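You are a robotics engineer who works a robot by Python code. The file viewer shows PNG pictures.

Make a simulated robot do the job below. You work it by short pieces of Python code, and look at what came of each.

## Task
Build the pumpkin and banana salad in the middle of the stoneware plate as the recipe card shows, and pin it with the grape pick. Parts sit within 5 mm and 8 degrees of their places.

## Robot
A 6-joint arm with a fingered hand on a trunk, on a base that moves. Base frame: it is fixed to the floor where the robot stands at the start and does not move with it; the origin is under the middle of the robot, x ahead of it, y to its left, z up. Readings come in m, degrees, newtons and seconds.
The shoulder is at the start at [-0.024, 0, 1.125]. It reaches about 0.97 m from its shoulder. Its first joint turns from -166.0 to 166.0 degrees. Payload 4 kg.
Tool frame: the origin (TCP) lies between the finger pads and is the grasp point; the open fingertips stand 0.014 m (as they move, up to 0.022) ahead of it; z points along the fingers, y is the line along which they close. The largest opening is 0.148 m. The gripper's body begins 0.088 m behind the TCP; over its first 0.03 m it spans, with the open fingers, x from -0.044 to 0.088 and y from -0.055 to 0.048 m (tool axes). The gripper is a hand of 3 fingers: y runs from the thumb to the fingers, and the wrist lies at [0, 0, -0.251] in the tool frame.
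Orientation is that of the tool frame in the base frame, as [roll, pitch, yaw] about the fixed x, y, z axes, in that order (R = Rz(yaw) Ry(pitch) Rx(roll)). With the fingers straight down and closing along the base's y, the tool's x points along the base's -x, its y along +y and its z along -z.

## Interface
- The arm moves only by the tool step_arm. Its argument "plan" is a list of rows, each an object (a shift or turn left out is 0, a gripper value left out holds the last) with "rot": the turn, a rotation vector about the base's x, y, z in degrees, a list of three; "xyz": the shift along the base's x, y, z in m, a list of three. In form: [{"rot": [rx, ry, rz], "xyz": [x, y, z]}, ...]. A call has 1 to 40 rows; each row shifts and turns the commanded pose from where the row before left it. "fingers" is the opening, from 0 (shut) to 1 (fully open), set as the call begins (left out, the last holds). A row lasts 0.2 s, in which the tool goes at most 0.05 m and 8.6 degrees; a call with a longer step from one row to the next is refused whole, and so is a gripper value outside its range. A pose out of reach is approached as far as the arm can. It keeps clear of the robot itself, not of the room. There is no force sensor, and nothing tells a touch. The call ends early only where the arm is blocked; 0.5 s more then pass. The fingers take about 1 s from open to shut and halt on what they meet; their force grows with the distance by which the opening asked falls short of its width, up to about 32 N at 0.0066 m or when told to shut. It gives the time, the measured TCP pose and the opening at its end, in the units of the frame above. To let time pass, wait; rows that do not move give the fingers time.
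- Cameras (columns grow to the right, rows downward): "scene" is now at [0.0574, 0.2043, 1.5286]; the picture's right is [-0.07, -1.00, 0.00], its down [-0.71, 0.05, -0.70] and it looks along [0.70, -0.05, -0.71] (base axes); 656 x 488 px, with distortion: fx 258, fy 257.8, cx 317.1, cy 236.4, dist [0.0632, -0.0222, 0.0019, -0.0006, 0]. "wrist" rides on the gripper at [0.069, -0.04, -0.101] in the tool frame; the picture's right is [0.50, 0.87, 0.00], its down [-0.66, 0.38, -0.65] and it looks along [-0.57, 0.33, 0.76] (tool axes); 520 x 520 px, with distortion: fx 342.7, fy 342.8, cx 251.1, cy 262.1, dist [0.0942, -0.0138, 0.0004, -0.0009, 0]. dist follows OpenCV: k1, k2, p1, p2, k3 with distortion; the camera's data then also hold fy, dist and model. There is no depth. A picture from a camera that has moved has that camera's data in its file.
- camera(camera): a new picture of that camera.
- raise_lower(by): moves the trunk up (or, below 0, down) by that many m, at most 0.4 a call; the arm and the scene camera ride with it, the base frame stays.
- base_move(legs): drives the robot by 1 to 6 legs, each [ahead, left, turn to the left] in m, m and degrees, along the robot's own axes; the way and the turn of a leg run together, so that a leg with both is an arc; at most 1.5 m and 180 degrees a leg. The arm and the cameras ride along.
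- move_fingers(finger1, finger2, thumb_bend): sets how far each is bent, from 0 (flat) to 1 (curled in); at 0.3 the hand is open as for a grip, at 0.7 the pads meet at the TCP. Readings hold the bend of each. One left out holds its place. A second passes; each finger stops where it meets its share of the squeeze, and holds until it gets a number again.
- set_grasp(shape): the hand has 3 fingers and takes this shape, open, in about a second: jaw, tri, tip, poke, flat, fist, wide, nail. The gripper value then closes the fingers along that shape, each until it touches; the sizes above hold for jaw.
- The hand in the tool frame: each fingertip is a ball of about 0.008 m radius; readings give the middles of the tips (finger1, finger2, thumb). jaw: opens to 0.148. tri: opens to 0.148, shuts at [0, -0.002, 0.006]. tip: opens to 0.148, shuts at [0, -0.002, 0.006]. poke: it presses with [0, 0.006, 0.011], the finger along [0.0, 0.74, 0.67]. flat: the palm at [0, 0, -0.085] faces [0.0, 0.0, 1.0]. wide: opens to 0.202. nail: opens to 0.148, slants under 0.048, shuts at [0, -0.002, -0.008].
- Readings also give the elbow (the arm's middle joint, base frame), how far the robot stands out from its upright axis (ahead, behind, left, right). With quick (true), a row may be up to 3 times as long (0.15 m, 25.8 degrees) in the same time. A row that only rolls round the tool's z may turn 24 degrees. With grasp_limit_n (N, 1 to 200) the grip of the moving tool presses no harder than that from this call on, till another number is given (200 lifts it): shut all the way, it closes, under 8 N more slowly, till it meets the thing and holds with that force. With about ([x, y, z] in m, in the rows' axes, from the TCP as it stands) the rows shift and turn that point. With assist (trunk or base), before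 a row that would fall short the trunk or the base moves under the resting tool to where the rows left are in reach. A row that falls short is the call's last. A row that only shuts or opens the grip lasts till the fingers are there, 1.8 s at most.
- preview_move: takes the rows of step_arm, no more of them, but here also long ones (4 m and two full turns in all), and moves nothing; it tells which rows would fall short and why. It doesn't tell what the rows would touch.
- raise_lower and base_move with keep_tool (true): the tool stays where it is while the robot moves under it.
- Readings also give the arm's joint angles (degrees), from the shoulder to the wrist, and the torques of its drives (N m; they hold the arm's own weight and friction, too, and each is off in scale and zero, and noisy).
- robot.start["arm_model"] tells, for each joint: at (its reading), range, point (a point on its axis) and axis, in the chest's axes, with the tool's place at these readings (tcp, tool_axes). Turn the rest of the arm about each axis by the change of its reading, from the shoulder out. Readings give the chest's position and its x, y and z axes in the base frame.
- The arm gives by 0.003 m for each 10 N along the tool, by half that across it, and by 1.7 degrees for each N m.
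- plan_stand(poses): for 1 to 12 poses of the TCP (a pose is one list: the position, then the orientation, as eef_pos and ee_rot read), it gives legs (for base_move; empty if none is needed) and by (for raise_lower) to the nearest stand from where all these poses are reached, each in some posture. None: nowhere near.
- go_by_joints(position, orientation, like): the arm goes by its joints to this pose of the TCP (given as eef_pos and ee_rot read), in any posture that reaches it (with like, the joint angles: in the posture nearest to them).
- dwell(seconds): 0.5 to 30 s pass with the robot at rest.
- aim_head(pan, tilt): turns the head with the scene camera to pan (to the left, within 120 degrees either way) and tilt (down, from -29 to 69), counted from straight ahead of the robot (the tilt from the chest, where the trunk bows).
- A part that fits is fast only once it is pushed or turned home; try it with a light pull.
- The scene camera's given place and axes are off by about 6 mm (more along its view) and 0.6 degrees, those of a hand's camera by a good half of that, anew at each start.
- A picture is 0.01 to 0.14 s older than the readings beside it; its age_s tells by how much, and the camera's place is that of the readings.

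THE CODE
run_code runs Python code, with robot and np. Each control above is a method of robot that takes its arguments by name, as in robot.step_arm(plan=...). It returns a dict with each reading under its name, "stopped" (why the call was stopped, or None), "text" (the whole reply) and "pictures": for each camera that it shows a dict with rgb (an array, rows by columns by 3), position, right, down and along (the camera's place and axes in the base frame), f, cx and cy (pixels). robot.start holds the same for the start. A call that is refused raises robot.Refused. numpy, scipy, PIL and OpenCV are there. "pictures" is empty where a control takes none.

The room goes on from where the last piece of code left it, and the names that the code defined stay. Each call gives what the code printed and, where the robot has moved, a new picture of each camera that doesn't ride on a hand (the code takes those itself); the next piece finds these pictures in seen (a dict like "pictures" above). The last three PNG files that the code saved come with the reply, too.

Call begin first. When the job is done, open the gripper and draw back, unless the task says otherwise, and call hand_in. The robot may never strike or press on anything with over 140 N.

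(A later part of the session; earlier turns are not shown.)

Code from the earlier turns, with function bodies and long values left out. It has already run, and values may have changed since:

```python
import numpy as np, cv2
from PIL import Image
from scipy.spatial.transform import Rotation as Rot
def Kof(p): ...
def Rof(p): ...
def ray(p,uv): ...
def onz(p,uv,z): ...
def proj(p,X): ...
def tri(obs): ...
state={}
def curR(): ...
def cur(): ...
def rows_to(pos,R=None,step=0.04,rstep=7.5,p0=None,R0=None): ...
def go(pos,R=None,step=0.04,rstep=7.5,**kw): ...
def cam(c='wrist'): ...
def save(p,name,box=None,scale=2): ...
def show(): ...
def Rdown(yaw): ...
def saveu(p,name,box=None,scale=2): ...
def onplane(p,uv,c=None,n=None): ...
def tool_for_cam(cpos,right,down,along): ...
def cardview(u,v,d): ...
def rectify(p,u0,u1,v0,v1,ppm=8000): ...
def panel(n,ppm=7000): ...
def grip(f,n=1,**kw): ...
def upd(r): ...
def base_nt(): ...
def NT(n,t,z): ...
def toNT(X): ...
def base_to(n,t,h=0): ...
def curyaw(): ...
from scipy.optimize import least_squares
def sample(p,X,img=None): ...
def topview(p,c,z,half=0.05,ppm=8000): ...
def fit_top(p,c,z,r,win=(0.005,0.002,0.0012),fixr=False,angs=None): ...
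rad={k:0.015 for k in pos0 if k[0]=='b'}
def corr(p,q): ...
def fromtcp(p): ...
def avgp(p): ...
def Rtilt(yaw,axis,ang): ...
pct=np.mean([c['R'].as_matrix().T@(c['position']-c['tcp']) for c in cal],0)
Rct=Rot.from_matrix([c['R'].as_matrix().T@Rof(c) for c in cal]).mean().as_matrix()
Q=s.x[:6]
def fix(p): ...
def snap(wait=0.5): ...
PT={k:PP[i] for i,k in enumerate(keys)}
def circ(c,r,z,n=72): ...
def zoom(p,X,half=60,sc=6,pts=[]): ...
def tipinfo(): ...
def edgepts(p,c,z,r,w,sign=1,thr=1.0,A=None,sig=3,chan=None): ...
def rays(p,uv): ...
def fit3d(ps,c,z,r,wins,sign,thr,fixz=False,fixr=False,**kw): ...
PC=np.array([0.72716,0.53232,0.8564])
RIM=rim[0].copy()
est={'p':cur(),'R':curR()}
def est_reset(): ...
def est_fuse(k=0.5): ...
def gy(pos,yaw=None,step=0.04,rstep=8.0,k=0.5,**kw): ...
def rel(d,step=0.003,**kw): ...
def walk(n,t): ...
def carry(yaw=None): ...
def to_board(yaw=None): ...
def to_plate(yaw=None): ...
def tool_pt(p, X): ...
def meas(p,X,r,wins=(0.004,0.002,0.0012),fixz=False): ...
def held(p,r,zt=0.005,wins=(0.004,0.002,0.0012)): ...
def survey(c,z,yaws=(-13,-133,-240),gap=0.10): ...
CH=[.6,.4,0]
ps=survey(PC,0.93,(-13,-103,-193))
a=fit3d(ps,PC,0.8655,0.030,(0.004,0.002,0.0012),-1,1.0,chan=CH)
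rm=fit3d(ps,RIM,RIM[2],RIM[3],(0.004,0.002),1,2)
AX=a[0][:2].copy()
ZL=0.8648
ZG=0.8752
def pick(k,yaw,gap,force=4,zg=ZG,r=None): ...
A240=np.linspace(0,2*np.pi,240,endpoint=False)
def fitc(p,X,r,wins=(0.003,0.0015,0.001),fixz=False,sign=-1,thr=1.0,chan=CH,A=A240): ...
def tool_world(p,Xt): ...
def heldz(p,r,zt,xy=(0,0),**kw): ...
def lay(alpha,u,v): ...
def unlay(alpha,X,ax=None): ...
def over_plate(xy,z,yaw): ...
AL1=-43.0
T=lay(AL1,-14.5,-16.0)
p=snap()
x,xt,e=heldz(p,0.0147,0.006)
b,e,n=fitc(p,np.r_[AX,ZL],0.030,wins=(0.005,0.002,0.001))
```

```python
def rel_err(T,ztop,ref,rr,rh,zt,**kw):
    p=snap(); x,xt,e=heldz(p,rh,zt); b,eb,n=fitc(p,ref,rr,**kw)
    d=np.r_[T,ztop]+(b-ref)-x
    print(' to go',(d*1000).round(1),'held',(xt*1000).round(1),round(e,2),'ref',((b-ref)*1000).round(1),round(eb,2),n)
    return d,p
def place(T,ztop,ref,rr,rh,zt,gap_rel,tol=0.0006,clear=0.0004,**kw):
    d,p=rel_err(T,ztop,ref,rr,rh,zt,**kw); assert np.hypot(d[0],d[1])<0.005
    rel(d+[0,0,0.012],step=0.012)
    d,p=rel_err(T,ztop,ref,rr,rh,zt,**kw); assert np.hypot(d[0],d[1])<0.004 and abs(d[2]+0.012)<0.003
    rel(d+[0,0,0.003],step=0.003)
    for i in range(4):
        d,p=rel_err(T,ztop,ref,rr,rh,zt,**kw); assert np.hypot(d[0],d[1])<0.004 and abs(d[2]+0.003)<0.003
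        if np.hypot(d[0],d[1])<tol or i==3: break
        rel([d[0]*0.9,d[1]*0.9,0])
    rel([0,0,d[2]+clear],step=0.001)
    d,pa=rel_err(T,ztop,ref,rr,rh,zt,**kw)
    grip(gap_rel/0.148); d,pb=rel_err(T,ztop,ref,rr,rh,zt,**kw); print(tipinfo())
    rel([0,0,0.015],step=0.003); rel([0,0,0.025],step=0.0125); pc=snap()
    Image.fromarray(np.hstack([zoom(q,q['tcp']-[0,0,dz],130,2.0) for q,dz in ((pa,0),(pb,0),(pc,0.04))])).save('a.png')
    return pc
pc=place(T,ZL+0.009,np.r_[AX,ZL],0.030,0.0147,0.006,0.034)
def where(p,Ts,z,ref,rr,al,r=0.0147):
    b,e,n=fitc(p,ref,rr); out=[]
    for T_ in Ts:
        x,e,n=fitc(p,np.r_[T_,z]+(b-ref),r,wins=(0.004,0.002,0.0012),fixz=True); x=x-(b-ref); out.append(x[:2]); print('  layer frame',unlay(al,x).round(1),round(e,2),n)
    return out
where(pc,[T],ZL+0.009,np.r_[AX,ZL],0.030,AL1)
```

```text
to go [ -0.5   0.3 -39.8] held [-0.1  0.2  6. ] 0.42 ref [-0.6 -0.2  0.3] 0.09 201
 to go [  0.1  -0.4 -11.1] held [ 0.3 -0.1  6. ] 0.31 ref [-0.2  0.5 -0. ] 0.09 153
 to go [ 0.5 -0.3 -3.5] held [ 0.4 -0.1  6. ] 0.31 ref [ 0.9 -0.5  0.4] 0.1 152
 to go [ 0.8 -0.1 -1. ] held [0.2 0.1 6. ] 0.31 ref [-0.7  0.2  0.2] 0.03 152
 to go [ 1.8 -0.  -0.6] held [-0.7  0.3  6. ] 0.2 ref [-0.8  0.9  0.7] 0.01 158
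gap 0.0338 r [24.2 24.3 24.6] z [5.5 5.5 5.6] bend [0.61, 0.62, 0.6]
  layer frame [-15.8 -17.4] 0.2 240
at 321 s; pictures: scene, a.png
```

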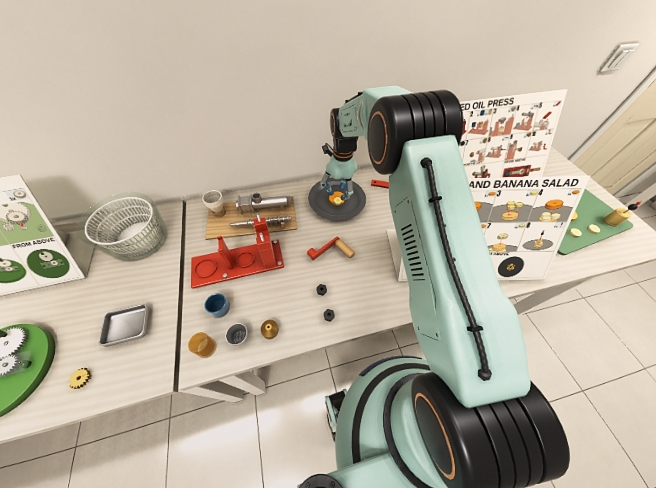

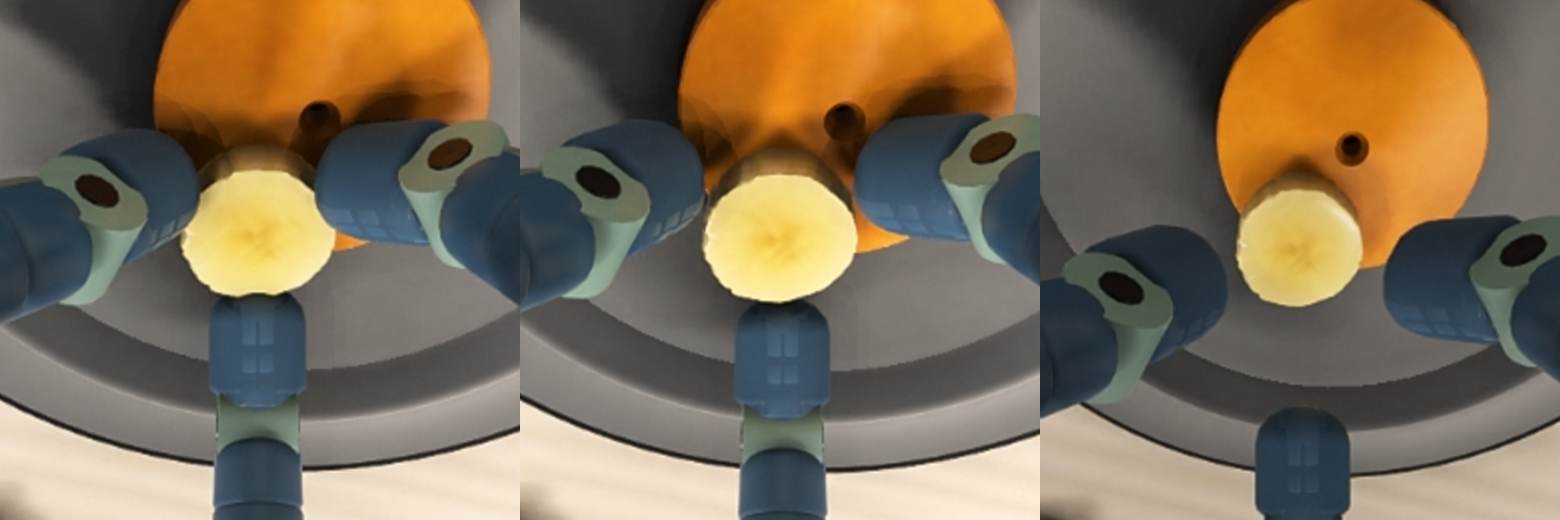

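```python
gy([AX[0],AX[1],0.925],-60); p2=snap()
def rebase(p,ref,rr,**kw):
    b,e,n=fitc(p,ref,rr,**kw); q=dict(p); q['position']=p['position']-(b-ref); return q
qs=[rebase(q,np.r_[AX,ZL],0.030) for q in (pc,p2)]
a=fit3d(qs,lay(AL1,-15.8,-17.4),ZL+0.009,0.0147,(0.003,0.0015),-1,1.0,chan=CH,A=A240); print(a,unlay(AL1,a[0]),a[0][2]-ZL)
B1=[a[0][:2]]
to_board(-30)
xt=pick('b2',-30,0.042)
p=snap(); x,xt,e=heldz(p,0.0147,0.006); print(xt*1000,e)
```

```text
(array([0.70562869, 0.52994655, 0.87510302, 0.01469173]), np.float64(0.22676468291253898), 480) [-15.7233953 -16.7293648] 0.010303023757257335
base [ 0.138 -0.36  -0.97 ]
seen [ 0.6 -0.1  0. ] 0.0146 0.7555555555555555
tool [-0.5 -0.2 11.4]
down [-0.3  0.8  7. ] [ 0.6015 -0.2251  0.875 ]
shut [-0.5  1.4  7. ] gap 0.0240 r [21.8 20.1 19.6] z [6.  5.6 5.5] bend [0.63, 0.63, 0.64]
lifted [-0.8  1.9  7.9] 0.23 gap 0.0235 r [21.8 21.7 19.6] z [6.  7.4 5.5] bend [0.63, 0.63, 0.64]
[0.61220479 1.15211449 6.00249616] 0.3047271214894186
at 349 s; pictures: scene, a.png
```

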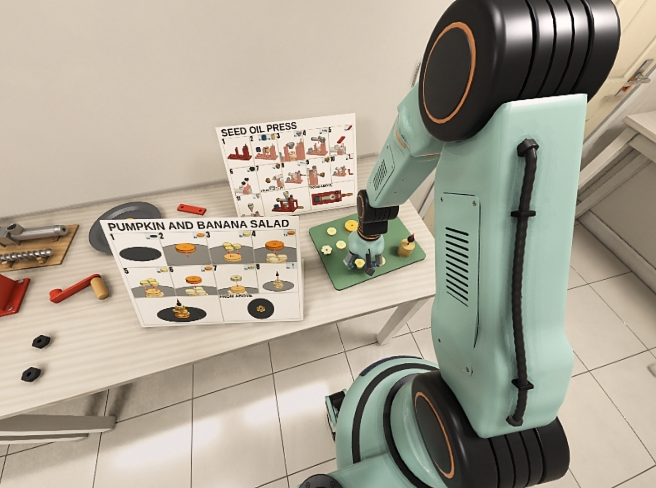

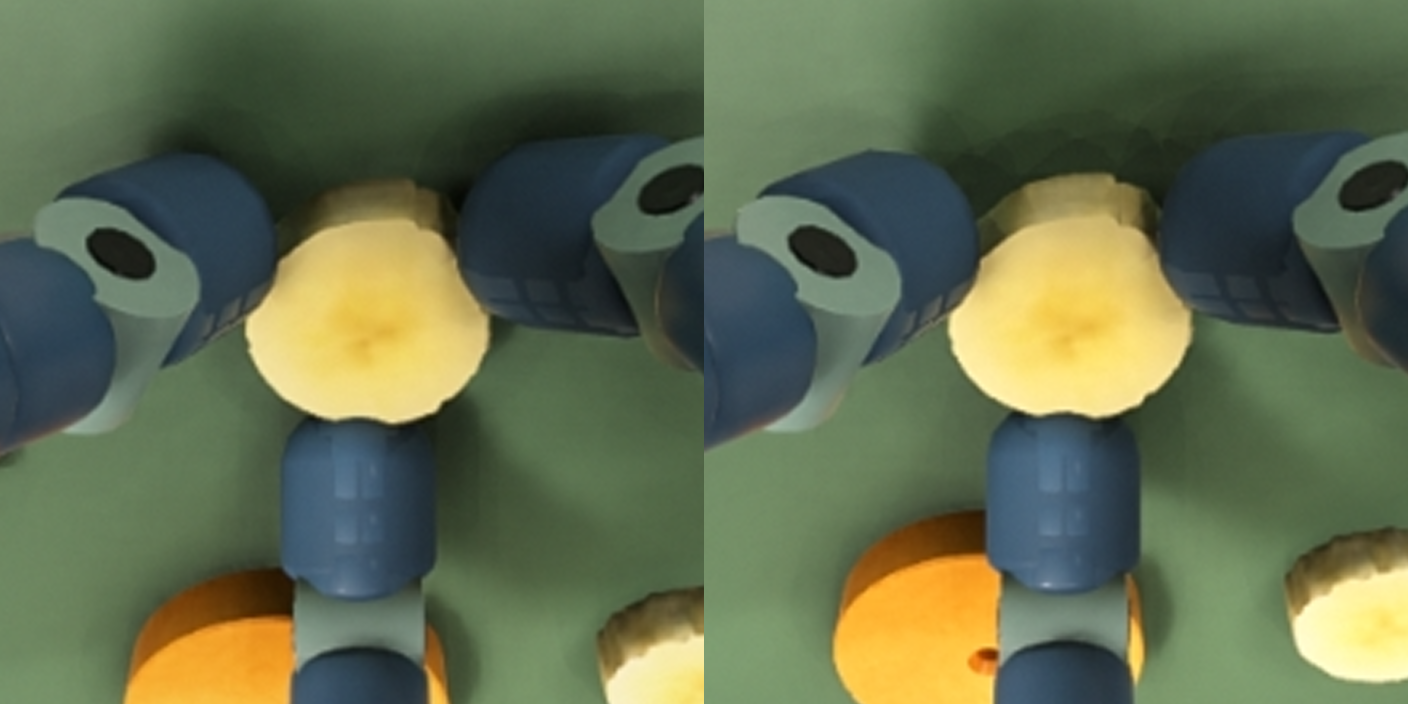

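```python
to_plate(0)
T=lay(AL1,-14.5,16.0); over_plate(T,0.92,17)
pc=place(T,ZL+0.009,np.r_[AX,ZL],0.030,0.0147,0.006,0.034)
B1=where(pc,[B1[0],T],ZL+0.0095,np.r_[AX,ZL],0.030,AL1)
```

```text
base [ 0.136  0.359 -0.47 ]
base [ 0.204  0.35  -0.47 ]
 to go [ -0.   -1.5 -39.9] held [0.1 1.3 6. ] 0.29 ref [-0.7  0.5  0.6] 0.01 164
 to go [  0.7   0.5 -12.1] held [0.  1.3 6. ] 0.21 ref [ 0.4 -0.3  0.7] 0.09 147
 to go [-0.2  0.7 -2.6] held [-0.2  1.1  6. ] 0.29 ref [0.2 0.5 1.2] 0.07 134
 to go [-0.2 -0.4 -2.6] held [-0.2  1.1  6. ] 0.29 ref [-0.2  0.4  0.9] 0.08 135
 to go [-0.1 -0.6 -0.9] held [-0.2  1.4  6. ] 0.21 ref [-0.2  1.6  1.7] 0.07 128
 to go [ 0.2 -0.7 -1.3] held [-0.4  1.4  6. ] 0.2 ref [0.2 1.6 1.2] 0.1 153
gap 0.0322 r [25.8 25.5 25.4] z [6.  7.  5.6] bend [0.61, 0.6, 0.61]
  layer frame [-15.6 -16.4] 0.25 240
  layer frame [-14.9  16.6] 0.2 240
at 376 s; pictures: scene, a.png
```

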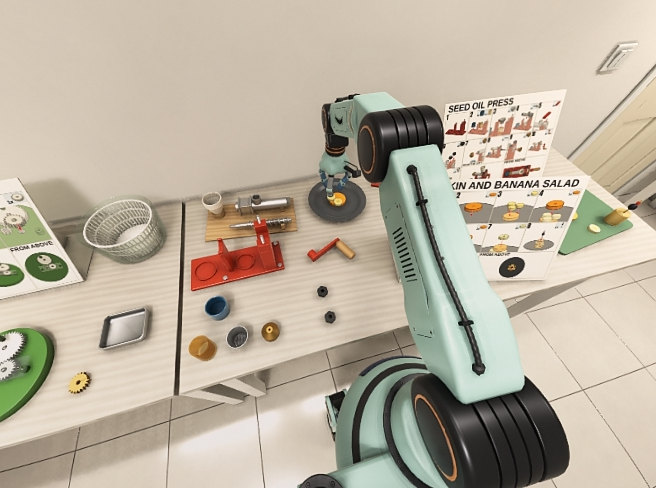

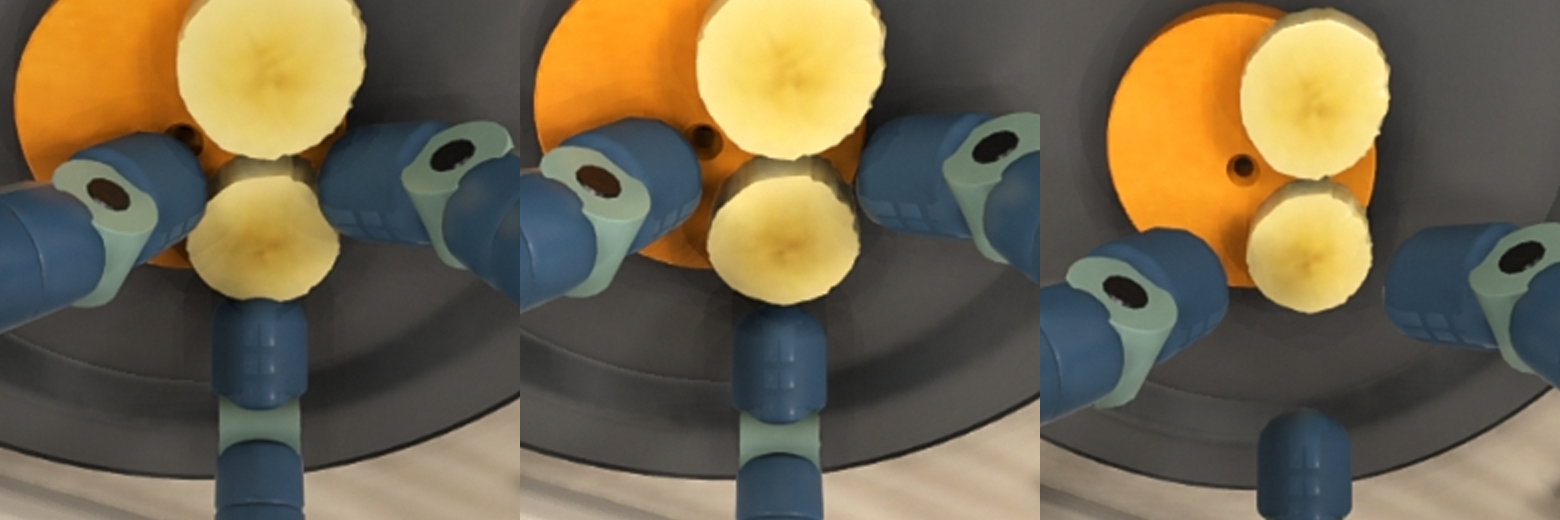

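```python
to_board(-30)
xt=pick('b3',-30,0.042)
assert abs(xt[2]-0.007)<0.003 and 0.02<state['finger_gap']<0.031
to_plate(-73)
T=lay(AL1,22.5,0); over_plate(T,0.915,-73)
d,p=rel_err(T,ZL+0.009,np.r_[AX,ZL],0.030,0.0147,0.006); save(p,'b.png',(100,50,400,350),3); print(tipinfo())
```

```text
base [ 0.139 -0.354 -0.47 ]
seen [ 0.3 -0.3  0. ] 0.0147 0.8
tool [-0.6  0.9 10.2]
down [-0.6  1.   6. ] [ 0.6189 -0.2892  0.8756]
shut [-3.1  1.3  7.5] gap 0.0280 r [19.1 22.7 21.9] z [5.1 5.5 5.1] bend [0.63, 0.62, 0.62]
lifted [-3.   1.3  7.4] 0.22 gap 0.0277 r [19.1 22.7 21.9] z [5.1 5.5 5.1] bend [0.63, 0.62, 0.62]
base [ 0.14   0.348 -0.17 ]
base [ 0.199  0.356 -0.47 ]
 to go [ -1.5   1.4 -35.1] held [-1.6  0.7  6. ] 0.3 ref [-0.4  0.7  0.3] 0.09 164
gap 0.0265 r [19.9 21.3 20.5] z [5.5 6.1 6.6] bend [0.64, 0.62, 0.63]
at 417 s; pictures: scene, a.png, b.png
```

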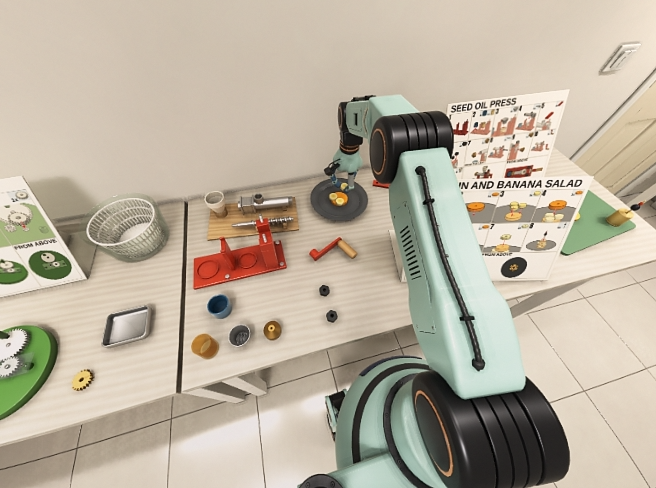

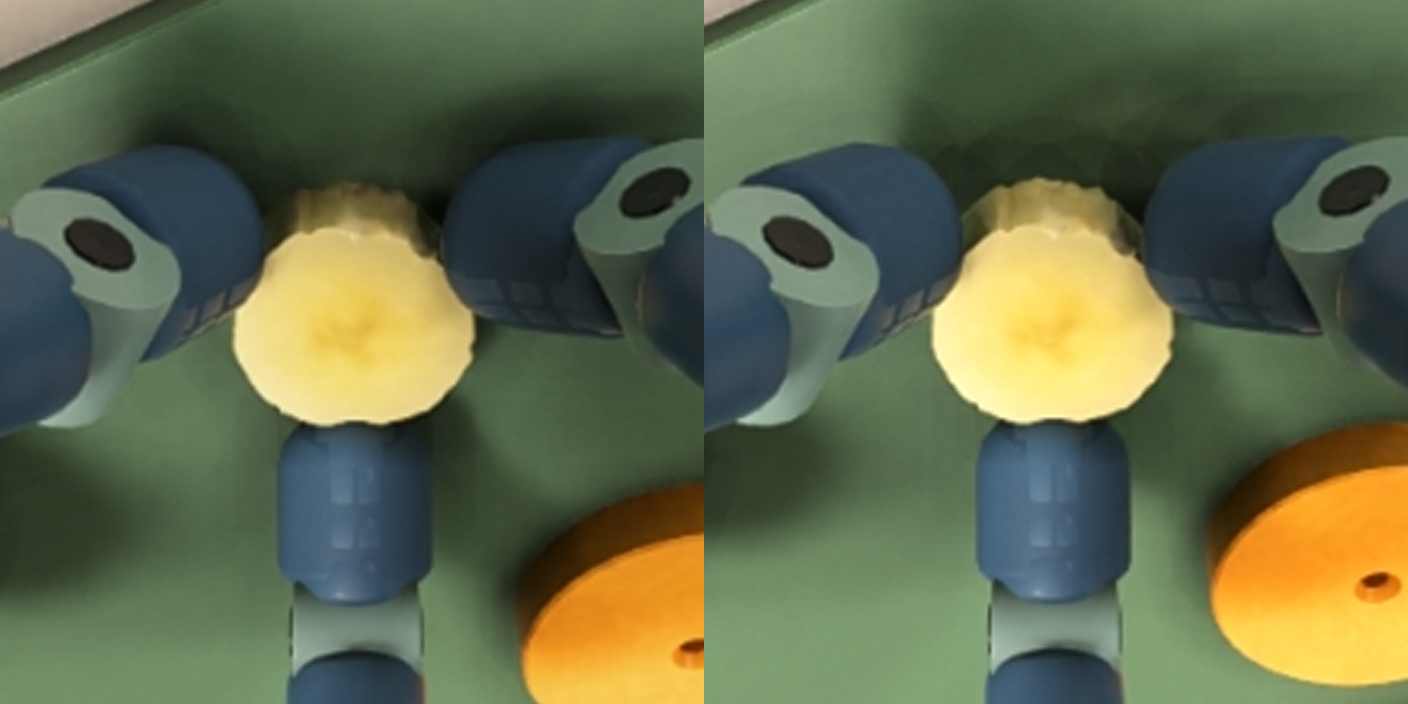

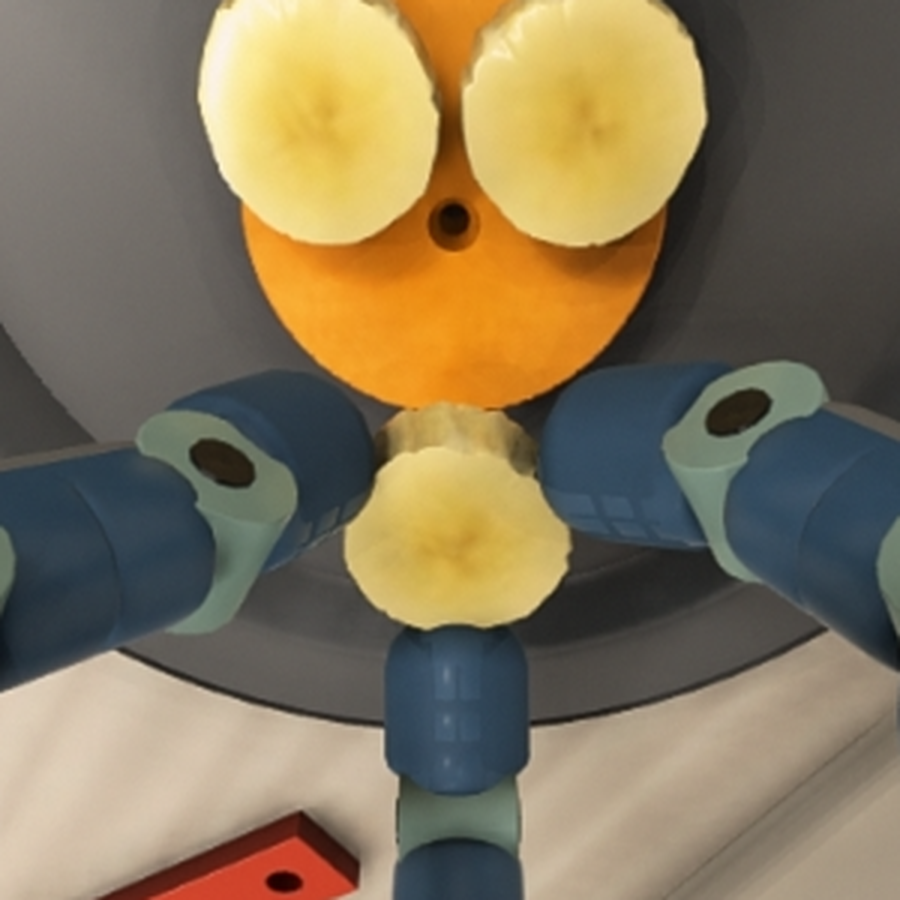

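```python
def ref_circles(lst,wins=(0.003,0.0015,0.001),fitz=False):
    """lst: (centre xyz, r, sign); returns callable p -> common offset"""
    def fn(p):
        off=np.zeros(3)
        for w in wins:
            D=[(np.array(c),r,rays(p,uv)) for c,r,sg in lst for uv in [edgepts(p,np.array(c)+off,c[2]+off[2],r,w,sg,1.0,A=A240,chan=CH)] if len(uv)>5]
            o=p['position']
            def f(q):
                out=[]
                for c,r,d in D:
                    Pq=o+d*((c[2]+q[2]-o[2])/d[:,2])[:,None]; out.append((np.hypot(Pq[:,0]-c[0]-q[0],Pq[:,1]-c[1]-q[1])-r)*1000)
                return np.concatenate(out)
            s_=least_squares(lambda q:f(q if fitz else np.r_[q[:2],0]),off,loss='cauchy',f_scale=0.3,x_scale=0.001); off=s_.x.copy()
            if not fitz: off[2]=0
        return off,np.median(np.abs(s_.fun)),len(s_.fun)
    return fn
def rel_err(T,ztop,ref,rr,rh,zt,**kw):
    p=snap(); x,xt,e=rh(p) if callable(rh) else heldz(p,rh,zt)
    if callable(ref): off,eb,n=ref(p)
    else: b,eb,n=fitc(p,ref,rr,**kw); off=b-ref
    d=np.r_[T,ztop]+off-x
    print(' to go',(d*1000).round(1),'held',(xt*1000).round(1),round(e,2),'ref',(off*1000).round(1),round(eb,2),n)
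    return d,p
q=rebase(p,np.r_[AX,ZL],0.030); B1=where(p,B1,ZL+0.0095,np.r_[AX,ZL],0.030,AL1)
ref=ref_circles([(np.r_[b,ZL+0.0095],0.0147,-1) for b in B1])
T=lay(AL1,23.3,0)
pc=place(T,ZL+0.009,ref,None,0.0147,0.006,0.033,tol=0.0009)
B1=where(pc,B1+[T],ZL+0.0095,np.r_[AX,ZL],0.030,AL1)
```

```text
layer frame [-15.4 -16.7] 0.2 240
  layer frame [-15.   16.4] 0.2 240
 to go [ -1.1   1.  -35.5] held [-1.9  0.9  6. ] 0.31 ref [-0.3  0.7  0. ] 0.21 480
 to go [  0.5  -0.4 -11.9] held [-1.9  0.9  6. ] 0.3 ref [0.5 0.2 0. ] 0.3 480
 to go [ 0.1 -0.8 -4.5] held [-1.8  0.9  6. ] 0.3 ref [ 0.4 -0.4  0. ] 0.3 480
 to go [-0.1 -0.4 -0.8] held [-2.1  1.   6. ] 0.22 ref [0.4 0.8 0. ] 0.3 480
 to go [-0.5 -0.5 -0.9] held [-2.   0.9  6. ] 0.2 ref [0.4 0.8 0. ] 0.29 480
gap 0.0312 r [21.3 22.9 22. ] z [5.2 5.8 6.5] bend [0.63, 0.62, 0.62]
  layer frame [-15.5 -16.7] 0.21 240
  layer frame [-15.   16.4] 0.29 240
  layer frame [22.7  0.6] 0.19 240
at 427 s; pictures: scene, a.png
```

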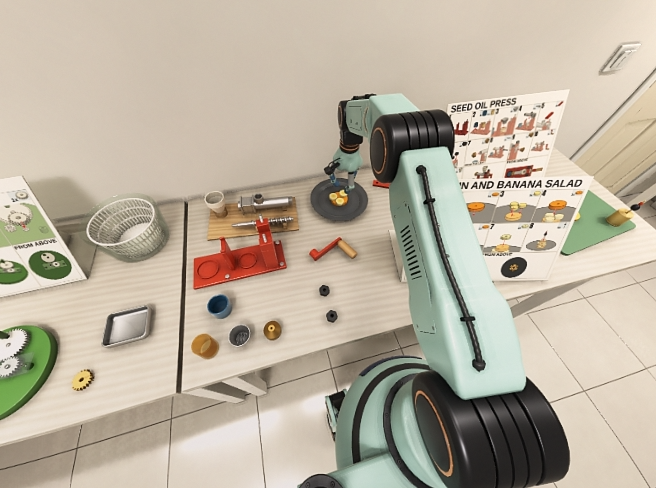

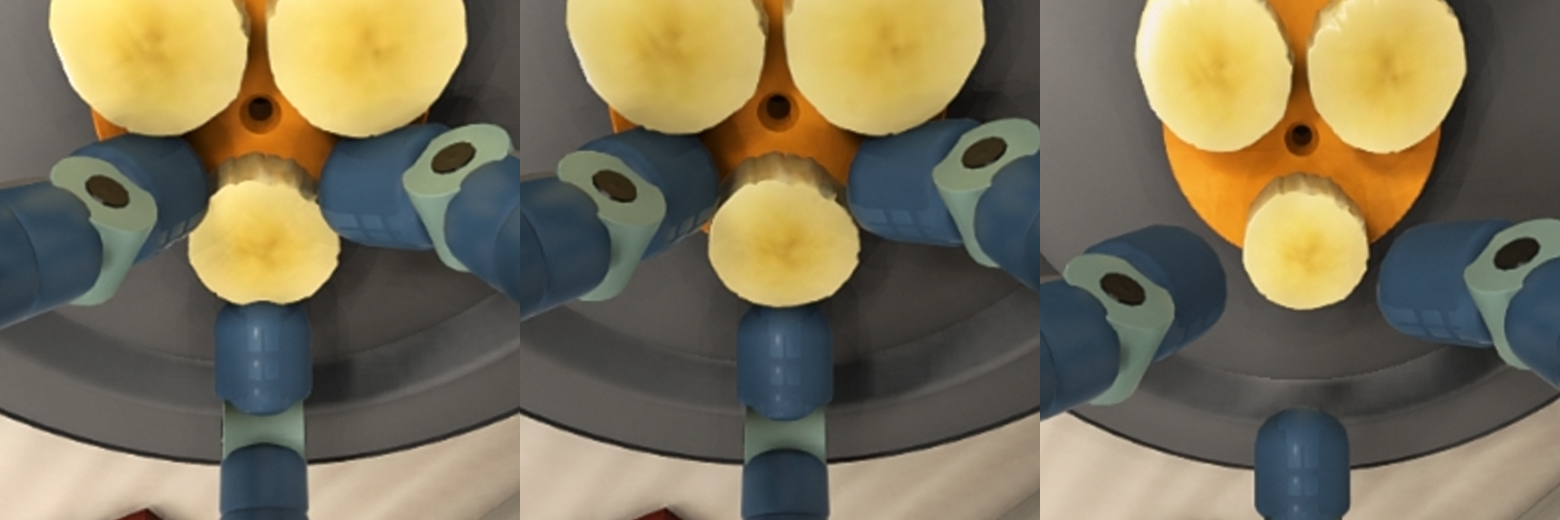

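```python
RB=19.7
NOM=[(-RB/2,-RB*0.866),(-RB/2,RB*0.866),(RB,0)]
def layer_meas(p,Bs,zb,refn):
    off,e,n=refn(p); out=[]
    for b in Bs:
        x,e,n=fitc(p,np.r_[b,zb]+off,0.0147,wins=(0.004,0.002,0.0012),fixz=True); out.append((x-off)[:2])
    return out,off
def wrapyaw(y): 
    while y>85: y-=360
    while y<-275: y+=360
    return y
def push(Bs,i,T,zs,al,refn,gap=0.088,tol=0.0005):
    b=Bs[i]; u=(T-b)/np.linalg.norm(T-b); ang=np.degrees(np.arctan2(u[1],u[0]))
    # pushing finger: finger2 if the wrist allows, else another one
    opts=[wrapyaw(ang+180-o) for o in (30,150,270)]
    yaw=[y for y in opts if -235<=y<=80][0]
    rt=gap/2+0.0078; z=zs+0.0152
    gy([est['p'][0],est['p'][1],max(est['p'][2],z+0.035)]); grip(gap/0.148)
    c=b+u*(rt-0.0147-0.008-0.004)
    gy([c[0],c[1],z+0.035],yaw); p=snap(); Bs[:],off=layer_meas(p,Bs,zs+0.0095,refn)
    gy([c[0],c[1],z+0.008],step=0.012); gy([c[0],c[1],z],step=0.003)
    trav=0
    for it in range(14):
        p=snap(); Bs[:],off=layer_meas(p,Bs,zs+0.0095,refn)
        rem=(T-Bs[i])@u; tc=tool_world(p,[0,0,0])-off; v=np.array([-u[1],u[0]])
        print(f' trav {trav*1000:.1f} rem {rem*1000:.1f} side {(T-Bs[i])@v*1000:.1f} tipdist {((Bs[i]-tc[:2])@u+rt)*1000:.1f} tipside {(tc[:2]-Bs[i])@v*1000:.1f} dz {(tc[2]-z)*1000:.1f} off {(off*1000).round(1)}',[unlay(al,q).round(1).tolist() for q in Bs])
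        if rem<tol or trav>0.016: break
        st=0.003 if it==0 else min(0.002,max(0.0006,rem*0.75))
        side=np.clip(-(tc[:2]-Bs[i])@v*0.6,-0.001,0.001)
        rel(np.r_[u*st+v*side,0],step=0.001); trav+=st
    save(p,'a.png',(80,40,420,380),2.5)
    rel(np.r_[-u*0.003,0],step=0.0015); rel([0,0,0.035],step=0.009)
refL=ref_circles([(np.r_[AX,ZL],0.030,-1),(np.r_[AX,ZL],0.00375,1)])
push(B1,2,lay(AL1,*NOM[2]),ZL,AL1,refL)
```

```text
trav 0.0 rem 3.2 side -0.0 tipdist 25.2 tipside 0.0 dz -0.3 off [0.9 0.  0. ] [[-15.5, -16.7], [-14.8, 16.6], [22.9, 0.6]]
 trav 3.0 rem 3.1 side -0.0 tipdist 22.6 tipside -0.5 dz -0.6 off [-0.  -0.8  0. ] [[-15.6, -16.7], [-14.9, 16.5], [22.8, 0.6]]
 trav 5.0 rem 2.4 side 0.1 tipdist 20.7 tipside -0.2 dz 0.1 off [ 1.4 -0.5  0. ] [[-15.6, -16.7], [-14.9, 16.7], [22.0, 0.6]]
 trav 6.8 rem 0.2 side 0.0 tipdist 20.1 tipside 0.2 dz 0.6 off [ 1.6 -1.1  0. ] [[-15.6, -16.7], [-15.0, 16.9], [19.9, 0.1]]
at 437 s; pictures: scene, a.png
```

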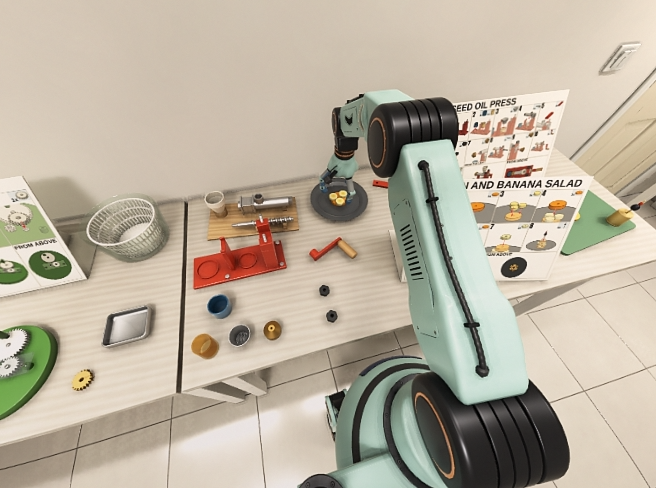

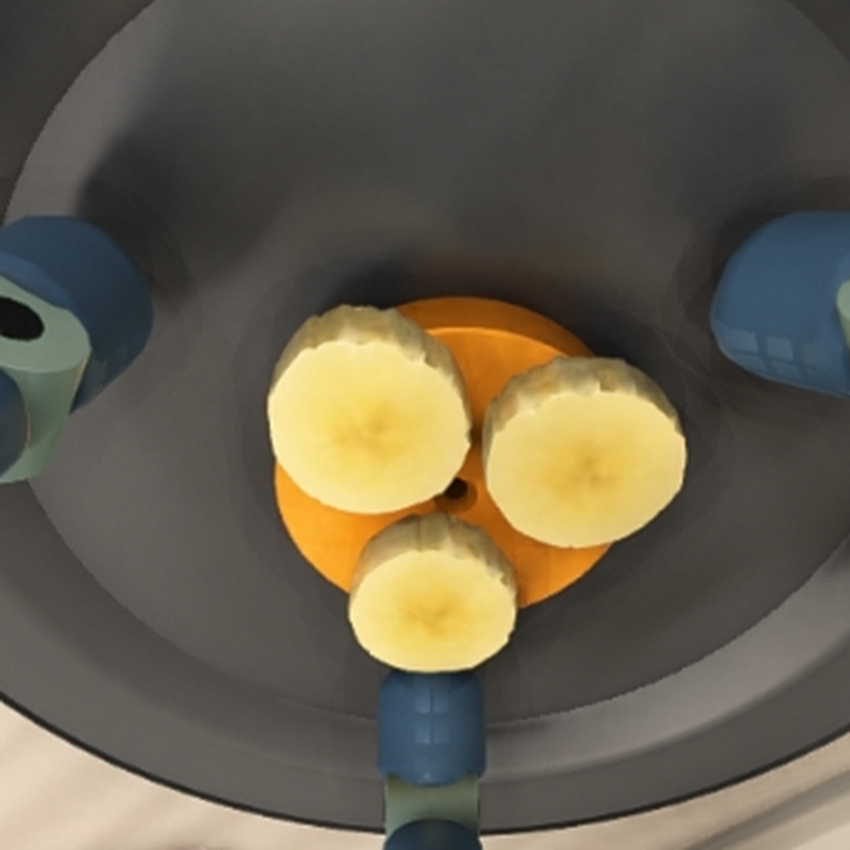

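```python
push(B1,0,lay(AL1,*NOM[0]),ZL,AL1,refL)
push(B1,1,lay(AL1,*NOM[1]),ZL,AL1,refL)
def survey_layer(Bs,zs,rs,al,yaws=(-13,-103,-193)):
    ps=survey(AX,zs+0.065,yaws)
    a=fit3d(ps,AX,zs,rs,(0.003,0.0015,0.001),-1,1.0,chan=CH,A=A240,fixr=True); print('support',a, 'vs AX',(a[0][:2]-AX)*1000)
    qs=[rebase(q,a[0][:3],rs) for q in ps]; out=[]
    for b in Bs:
        f=fit3d(qs,b,zs+0.0095,0.0147,(0.003,0.0015),-1,1.0,chan=CH,A=A240); out.append(f[0][:3]); print(unlay(al,f[0],a[0]).round(1),'h',round((f[0][2]-a[0][2])*1000,1),'r',round(f[0][3]*1000,1))
    Image.fromarray(np.hstack([topview(q,AX,zs+0.009,0.05,5000) for q in ps])).save('b.png')
    return ps,a,out
ps,a,out=survey_layer(B1,ZL,0.030,AL1)
```

```text
trav 0.0 rem 5.9 side -0.2 tipdist 26.6 tipside -1.3 dz 0.6 off [-0.8  0.5  0. ] [[-15.7, -16.4], [-15.1, 16.9], [19.6, 0.4]]
 trav 3.0 rem 6.0 side -0.2 tipdist 23.6 tipside -1.1 dz 1.2 off [1.7 1.1 0. ] [[-15.8, -16.4], [-15.3, 16.9], [19.6, 0.4]]
 trav 5.0 rem 3.9 side -0.4 tipdist 23.6 tipside -0.7 dz 1.3 off [1.7 0.8 0. ] [[-13.7, -16.4], [-15.2, 17.1], [19.7, 0.4]]
 trav 7.0 rem 1.9 side -0.9 tipdist 23.4 tipside 0.6 dz 0.6 off [ 0.2 -0.3  0. ] [[-11.7, -16.0], [-15.3, 17.0], [19.3, 0.5]]
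 trav 8.4 rem 1.2 side -0.7 tipdist 23.3 tipside 0.0 dz 0.9 off [1.1 0.2 0. ] [[-11.0, -16.3], [-15.3, 17.2], [19.4, 0.6]]
 trav 9.3 rem 0.1 side -0.6 tipdist 23.4 tipside 0.0 dz 1.0 off [1.1 0.  0. ] [[-9.9, -16.4], [-15.7, 17.1], [19.0, 0.5]]
 trav 0.0 rem 5.1 side 0.5 tipdist 27.4 tipside -0.3 dz -0.3 off [-0.3  0.8  0. ] [[-9.3, -16.7], [-15.0, 16.6], [19.5, 0.2]]
 trav 3.0 rem 5.1 side 0.4 tipdist 23.9 tipside 0.3 dz -0.0 off [0.9 0.8 0. ] [[-9.4, -16.7], [-15.0, 16.7], [19.5, 0.3]]
 trav 5.0 rem 4.0 side 0.5 tipdist 23.1 tipside 0.3 dz -0.6 off [-0.4  0.4  0. ] [[-9.3, -16.7], [-13.9, 16.5], [19.4, 0.2]]
 trav 7.0 rem 2.4 side 0.7 tipdist 23.2 tipside -0.2 dz 0.0 off [0.2 0.6 0. ] [[-9.3, -16.7], [-12.2, 16.4], [19.6, 0.3]]
 trav 8.8 rem 0.2 side 0.7 tipdist 23.2 tipside 0.0 dz 0.1 off [0.7 1.2 0. ] [[-9.4, -16.7], [-10.1, 16.3], [19.5, 0.3]]
support (array([0.7282937 , 0.53174951, 0.8656729 , 0.03      ]), np.float64(0.21399666639380227), 495) vs AX [-0.24375246  0.29120355]
[ -9.4 -16.8] h 10.3 r 14.6
[-10.1  15.7] h 10.3 r 14.7
[19.1 -0.1] h 10.4 r 14.6
at 471 s; pictures: scene, a.png, b.png
```

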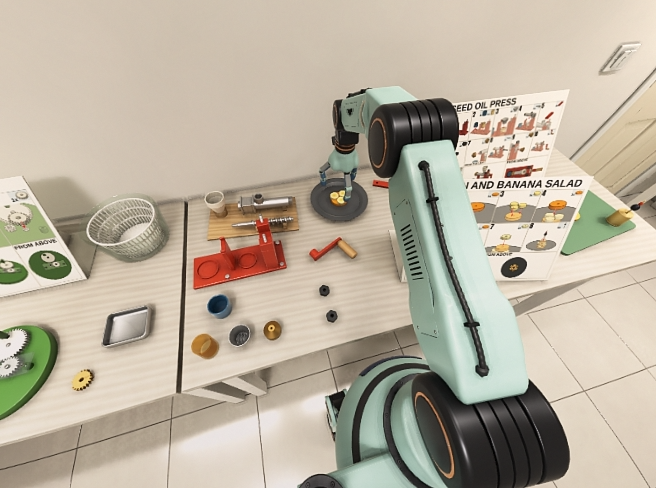

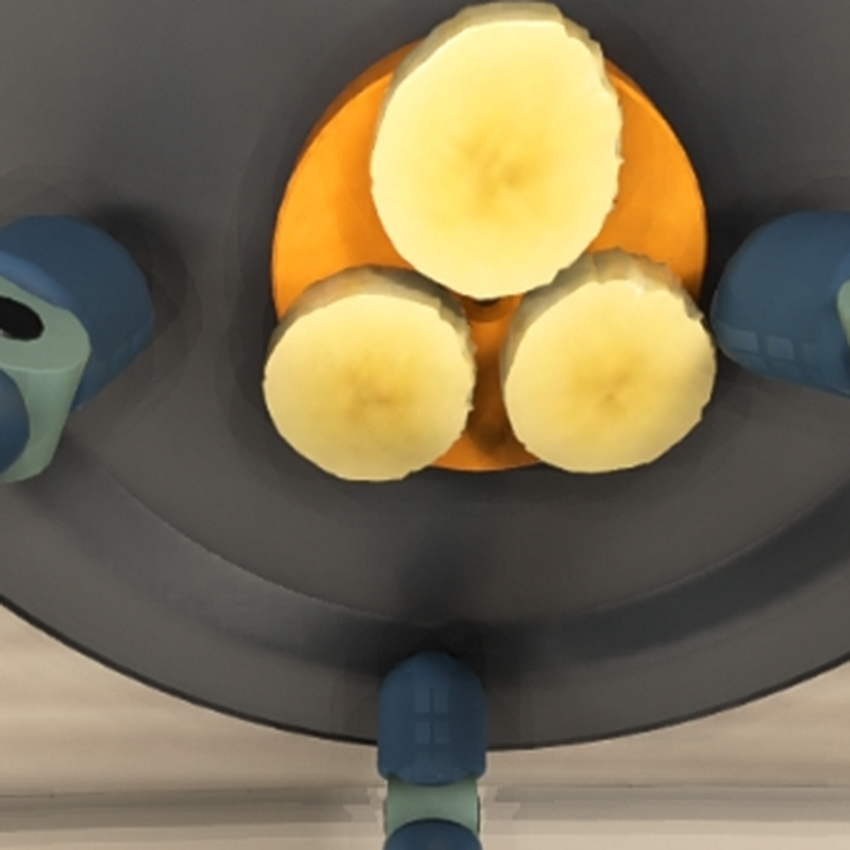

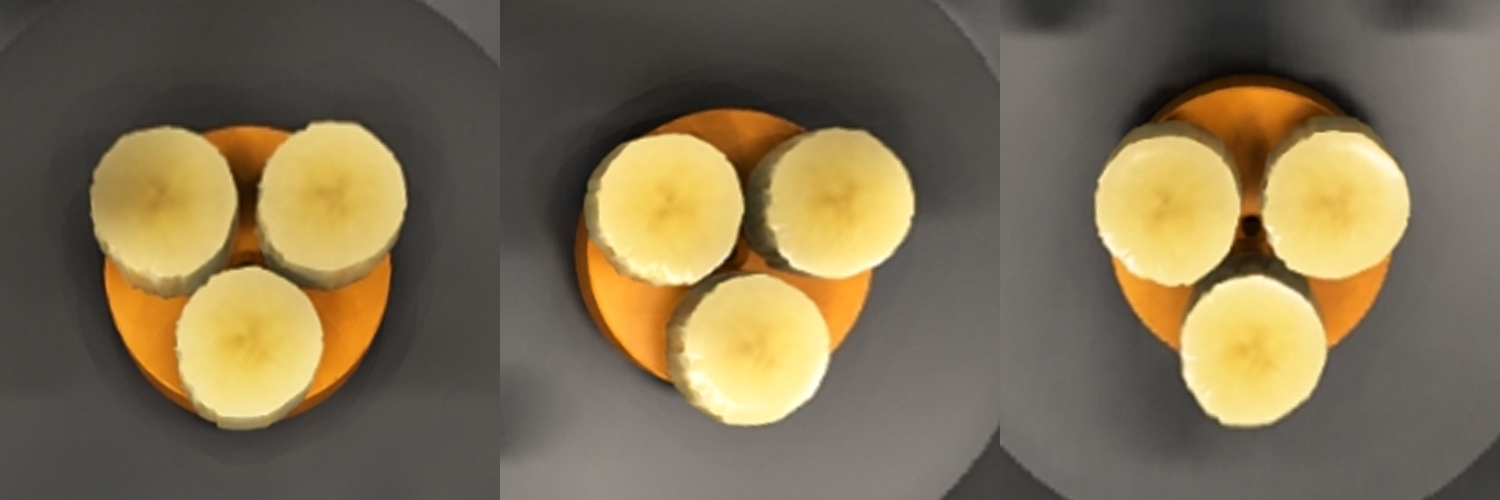

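```python
ZL=0.8653
refq=[rebase(q,np.r_[AX,ZL],0.030) for q in ps]
F1=[fit3d(refq,b,ZL+0.0103,0.0147,(0.003,0.0015),-1,1.0,chan=CH,A=A240)[0] for b in B1]
rim2=fit3d(refq,RIM,RIM[2],RIM[3],(0.004,0.002),1,2,chan=CH,A=A240)[0]
print(F1,rim2,RIM)
ZB1=np.mean([f[2] for f in F1]); print(ZB1)
to_board(-91)
xt=pick('pm',-91,0.066)
```

```text
[array([0.7102011 , 0.52561364, 0.87558375, 0.01460259]), array([0.73186197, 0.54978069, 0.87561621, 0.01465923]), array([0.74247692, 0.51838084, 0.87570795, 0.01460169])] [0.72793743 0.53242735 0.86716301 0.1041211 ] [0.72715314 0.53233907 0.86730544 0.10404772]
0.875635968921452
base [ 0.137 -0.359 -0.77 ]
seen [ 0.1 -0.4  0. ] 0.0266 1.0
tool [-0.3  0.9  9. ]
down [-0.1  0.   5.1] [ 0.68   -0.2376  0.8754]
shut [-0.5  1.3  5.2] gap 0.0470 r [32.1 31.8 31.6] z [6.2 6.2 7. ] bend [0.57, 0.57, 0.58]
lifted [-0.2  1.3  4.8] 0.1 gap 0.0471 r [32.1 32.6 31.6] z [6.2 6.2 7. ] bend [0.57, 0.57, 0.58]
at 497 s; pictures: scene, a.png
```

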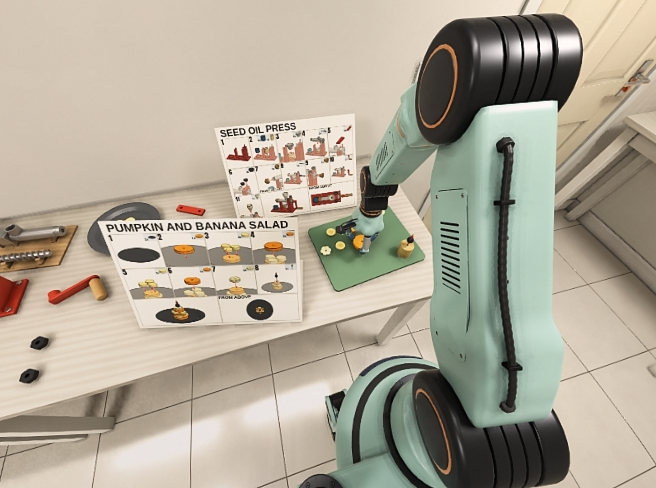

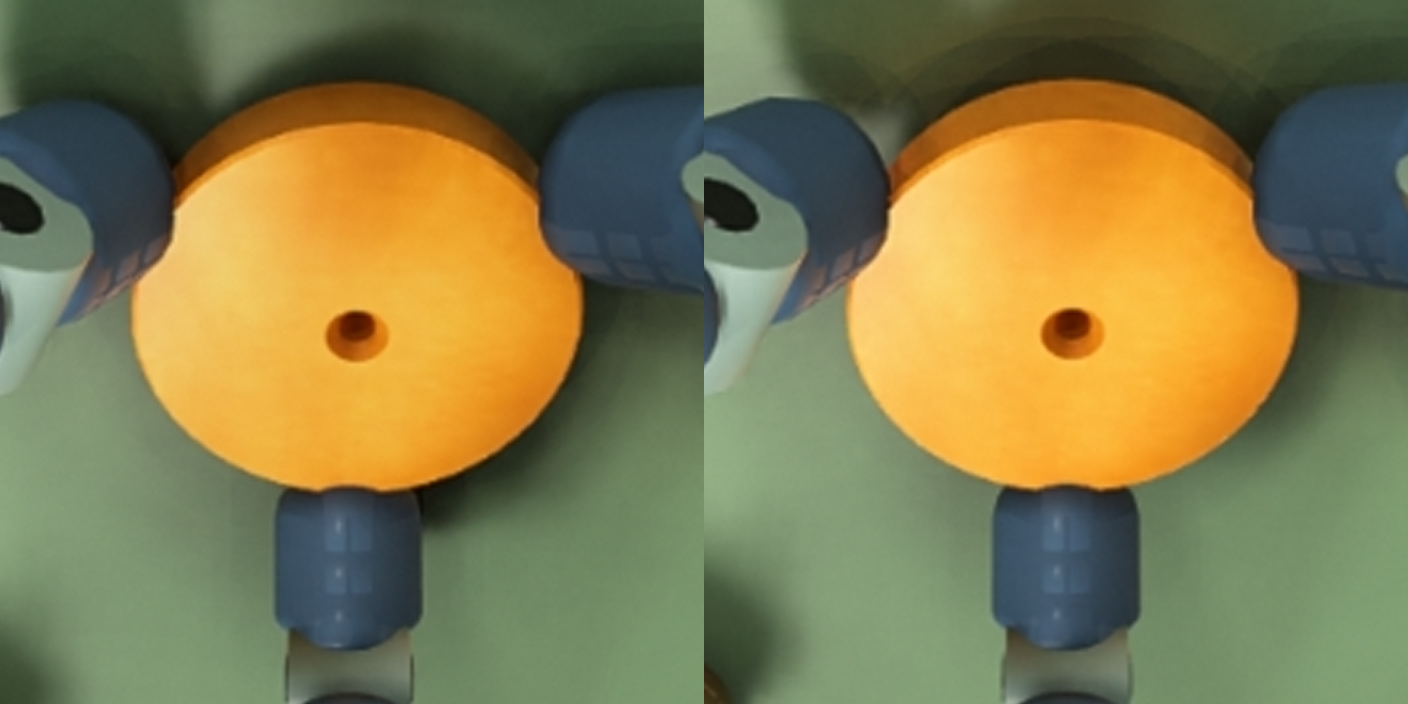

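```python
def finger_mask(p):
    im=p['rgb'].astype(int); m=((im[...,2]-im[...,0]>10)|(im[...,1]-im[...,0]>6)).astype(np.uint8)
    m=cv2.morphologyEx(m,cv2.MORPH_OPEN,np.ones((3,3),np.uint8))
    return cv2.dilate(m,np.ones((9,9),np.uint8))
def cyl_mask(p,c,r,th=0.010,grow=0.0012):
    pts=np.vstack([proj(p,circ(c,r+grow,c[2])),proj(p,circ(c,r+grow,c[2]-th))])
    m=np.zeros((520,520),np.uint8); cv2.fillConvexPoly(m,cv2.convexHull(np.clip(pts,-2000,2000).astype(np.int32)),1); return m
def ref_model(feats,heldr=None,zt=0.005,wins=(0.003,0.0015,0.001),fitz=True,occl=()):
    def fn(p,draw=None):
        off=np.zeros(3); base=finger_mask(p)
        if heldr: base=base|cyl_mask(p,tool_world(p,[0,0,zt]),heldr,grow=0.003)
        for w in wins:
            D=[]; allp=[]
            for c,r,sg in feats:
                c=np.array(c); m=base.copy()
                for c2,r2,s2 in list(feats)+list(occl):
                    if c2[2]>c[2]+0.004 and s2<0 and r2<0.05: m|=cyl_mask(p,np.array(c2)+off,r2)
                uv=edgepts(p,c+off,c[2]+off[2],r,w,sg,1.0,A=A240,chan=CH)
                if len(uv): uv=uv[m[np.clip(uv[:,1].round().astype(int),0,519),np.clip(uv[:,0].round().astype(int),0,519)]==0]
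                if len(uv)>5: D.append((c,r,rays(p,uv))); allp.append(uv)
            o=p['position']
            def f(q):
                out=[]
                for c,r,d in D:
                    Pq=o+d*((c[2]+q[2]-o[2])/d[:,2])[:,None]; out.append((np.hypot(Pq[:,0]-c[0]-q[0],Pq[:,1]-c[1]-q[1])-r)*1000*(0.5 if abs(r-0.0146)<0.0005 else 1))
                return np.concatenate(out+[[q[2]*1000*0.5]])
            s_=least_squares(lambda q:f(q if fitz else np.r_[q[:2],0]),off,loss='cauchy',f_scale=0.25,x_scale=0.001); off=s_.x.copy()
            if not fitz: off[2]=0
        if draw:
            im=cv2.resize(p['rgb'],None,fx=2,fy=2,interpolation=cv2.INTER_CUBIC)
            for q in np.vstack(allp): cv2.circle(im,(int(q[0]*2+1),int(q[1]*2+1)),1,(255,0,0),-1)
            Image.fromarray(im[:800]).save(draw)
        return off,np.median(np.abs(s_.fun)),[len(a) for a in allp]
    return fn
FE1=[(np.r_[AX,ZL],0.030,-1),(rim2[:3],rim2[3],1)]+[(f[:3],f[3],-1) for f in F1]
def held_p(r,zt=0.005):
    def fn(p):
        X=tool_world(p,[0,0,zt]); off,e,n=ref_model([(X,r,-1),(X,0.00375,1)],fitz=True,wins=(0.003,0.0015,0.0007))(p); x=X+off
        return x,tool_pt(p,x),e
    return fn
p=snap(); print(held_p(0.0265)(p))
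to_plate(-13)
over_plate(AX,0.925,-13)
refm=ref_model(FE1,0.0265)
d,p=rel_err(AX,ZB1+0.010,refm,None,held_p(0.0265),0.005); refm(p,'a.png')
rel(d+[0,0,0.012],step=0.012)
d,p=rel_err(AX,ZB1+0.010,refm,None,held_p(0.0265),0.005); refm(p,'b.png')
```

```text
(array([ 0.68148247, -0.2362796 ,  0.88350315]), array([0.00015192, 0.00113515, 0.00363915]), np.float64(0.1032724899334668))
base [ 0.146  0.355 -1.17 ]
base [ 0.195  0.349 -0.27 ]
 to go [ -0.7  -0.8 -34.5] held [-0.8  1.5  4.7] 0.11 ref [-0.2 -0.8 -0.2] 0.1 [79, 119, 148]
 to go [  0.3  -0.2 -12.2] held [-0.8  1.6  4.8] 0.11 ref [ 0.  -0.2 -0.2] 0.1 [45, 82, 95]
at 517 s; pictures: scene, a.png, b.png
```

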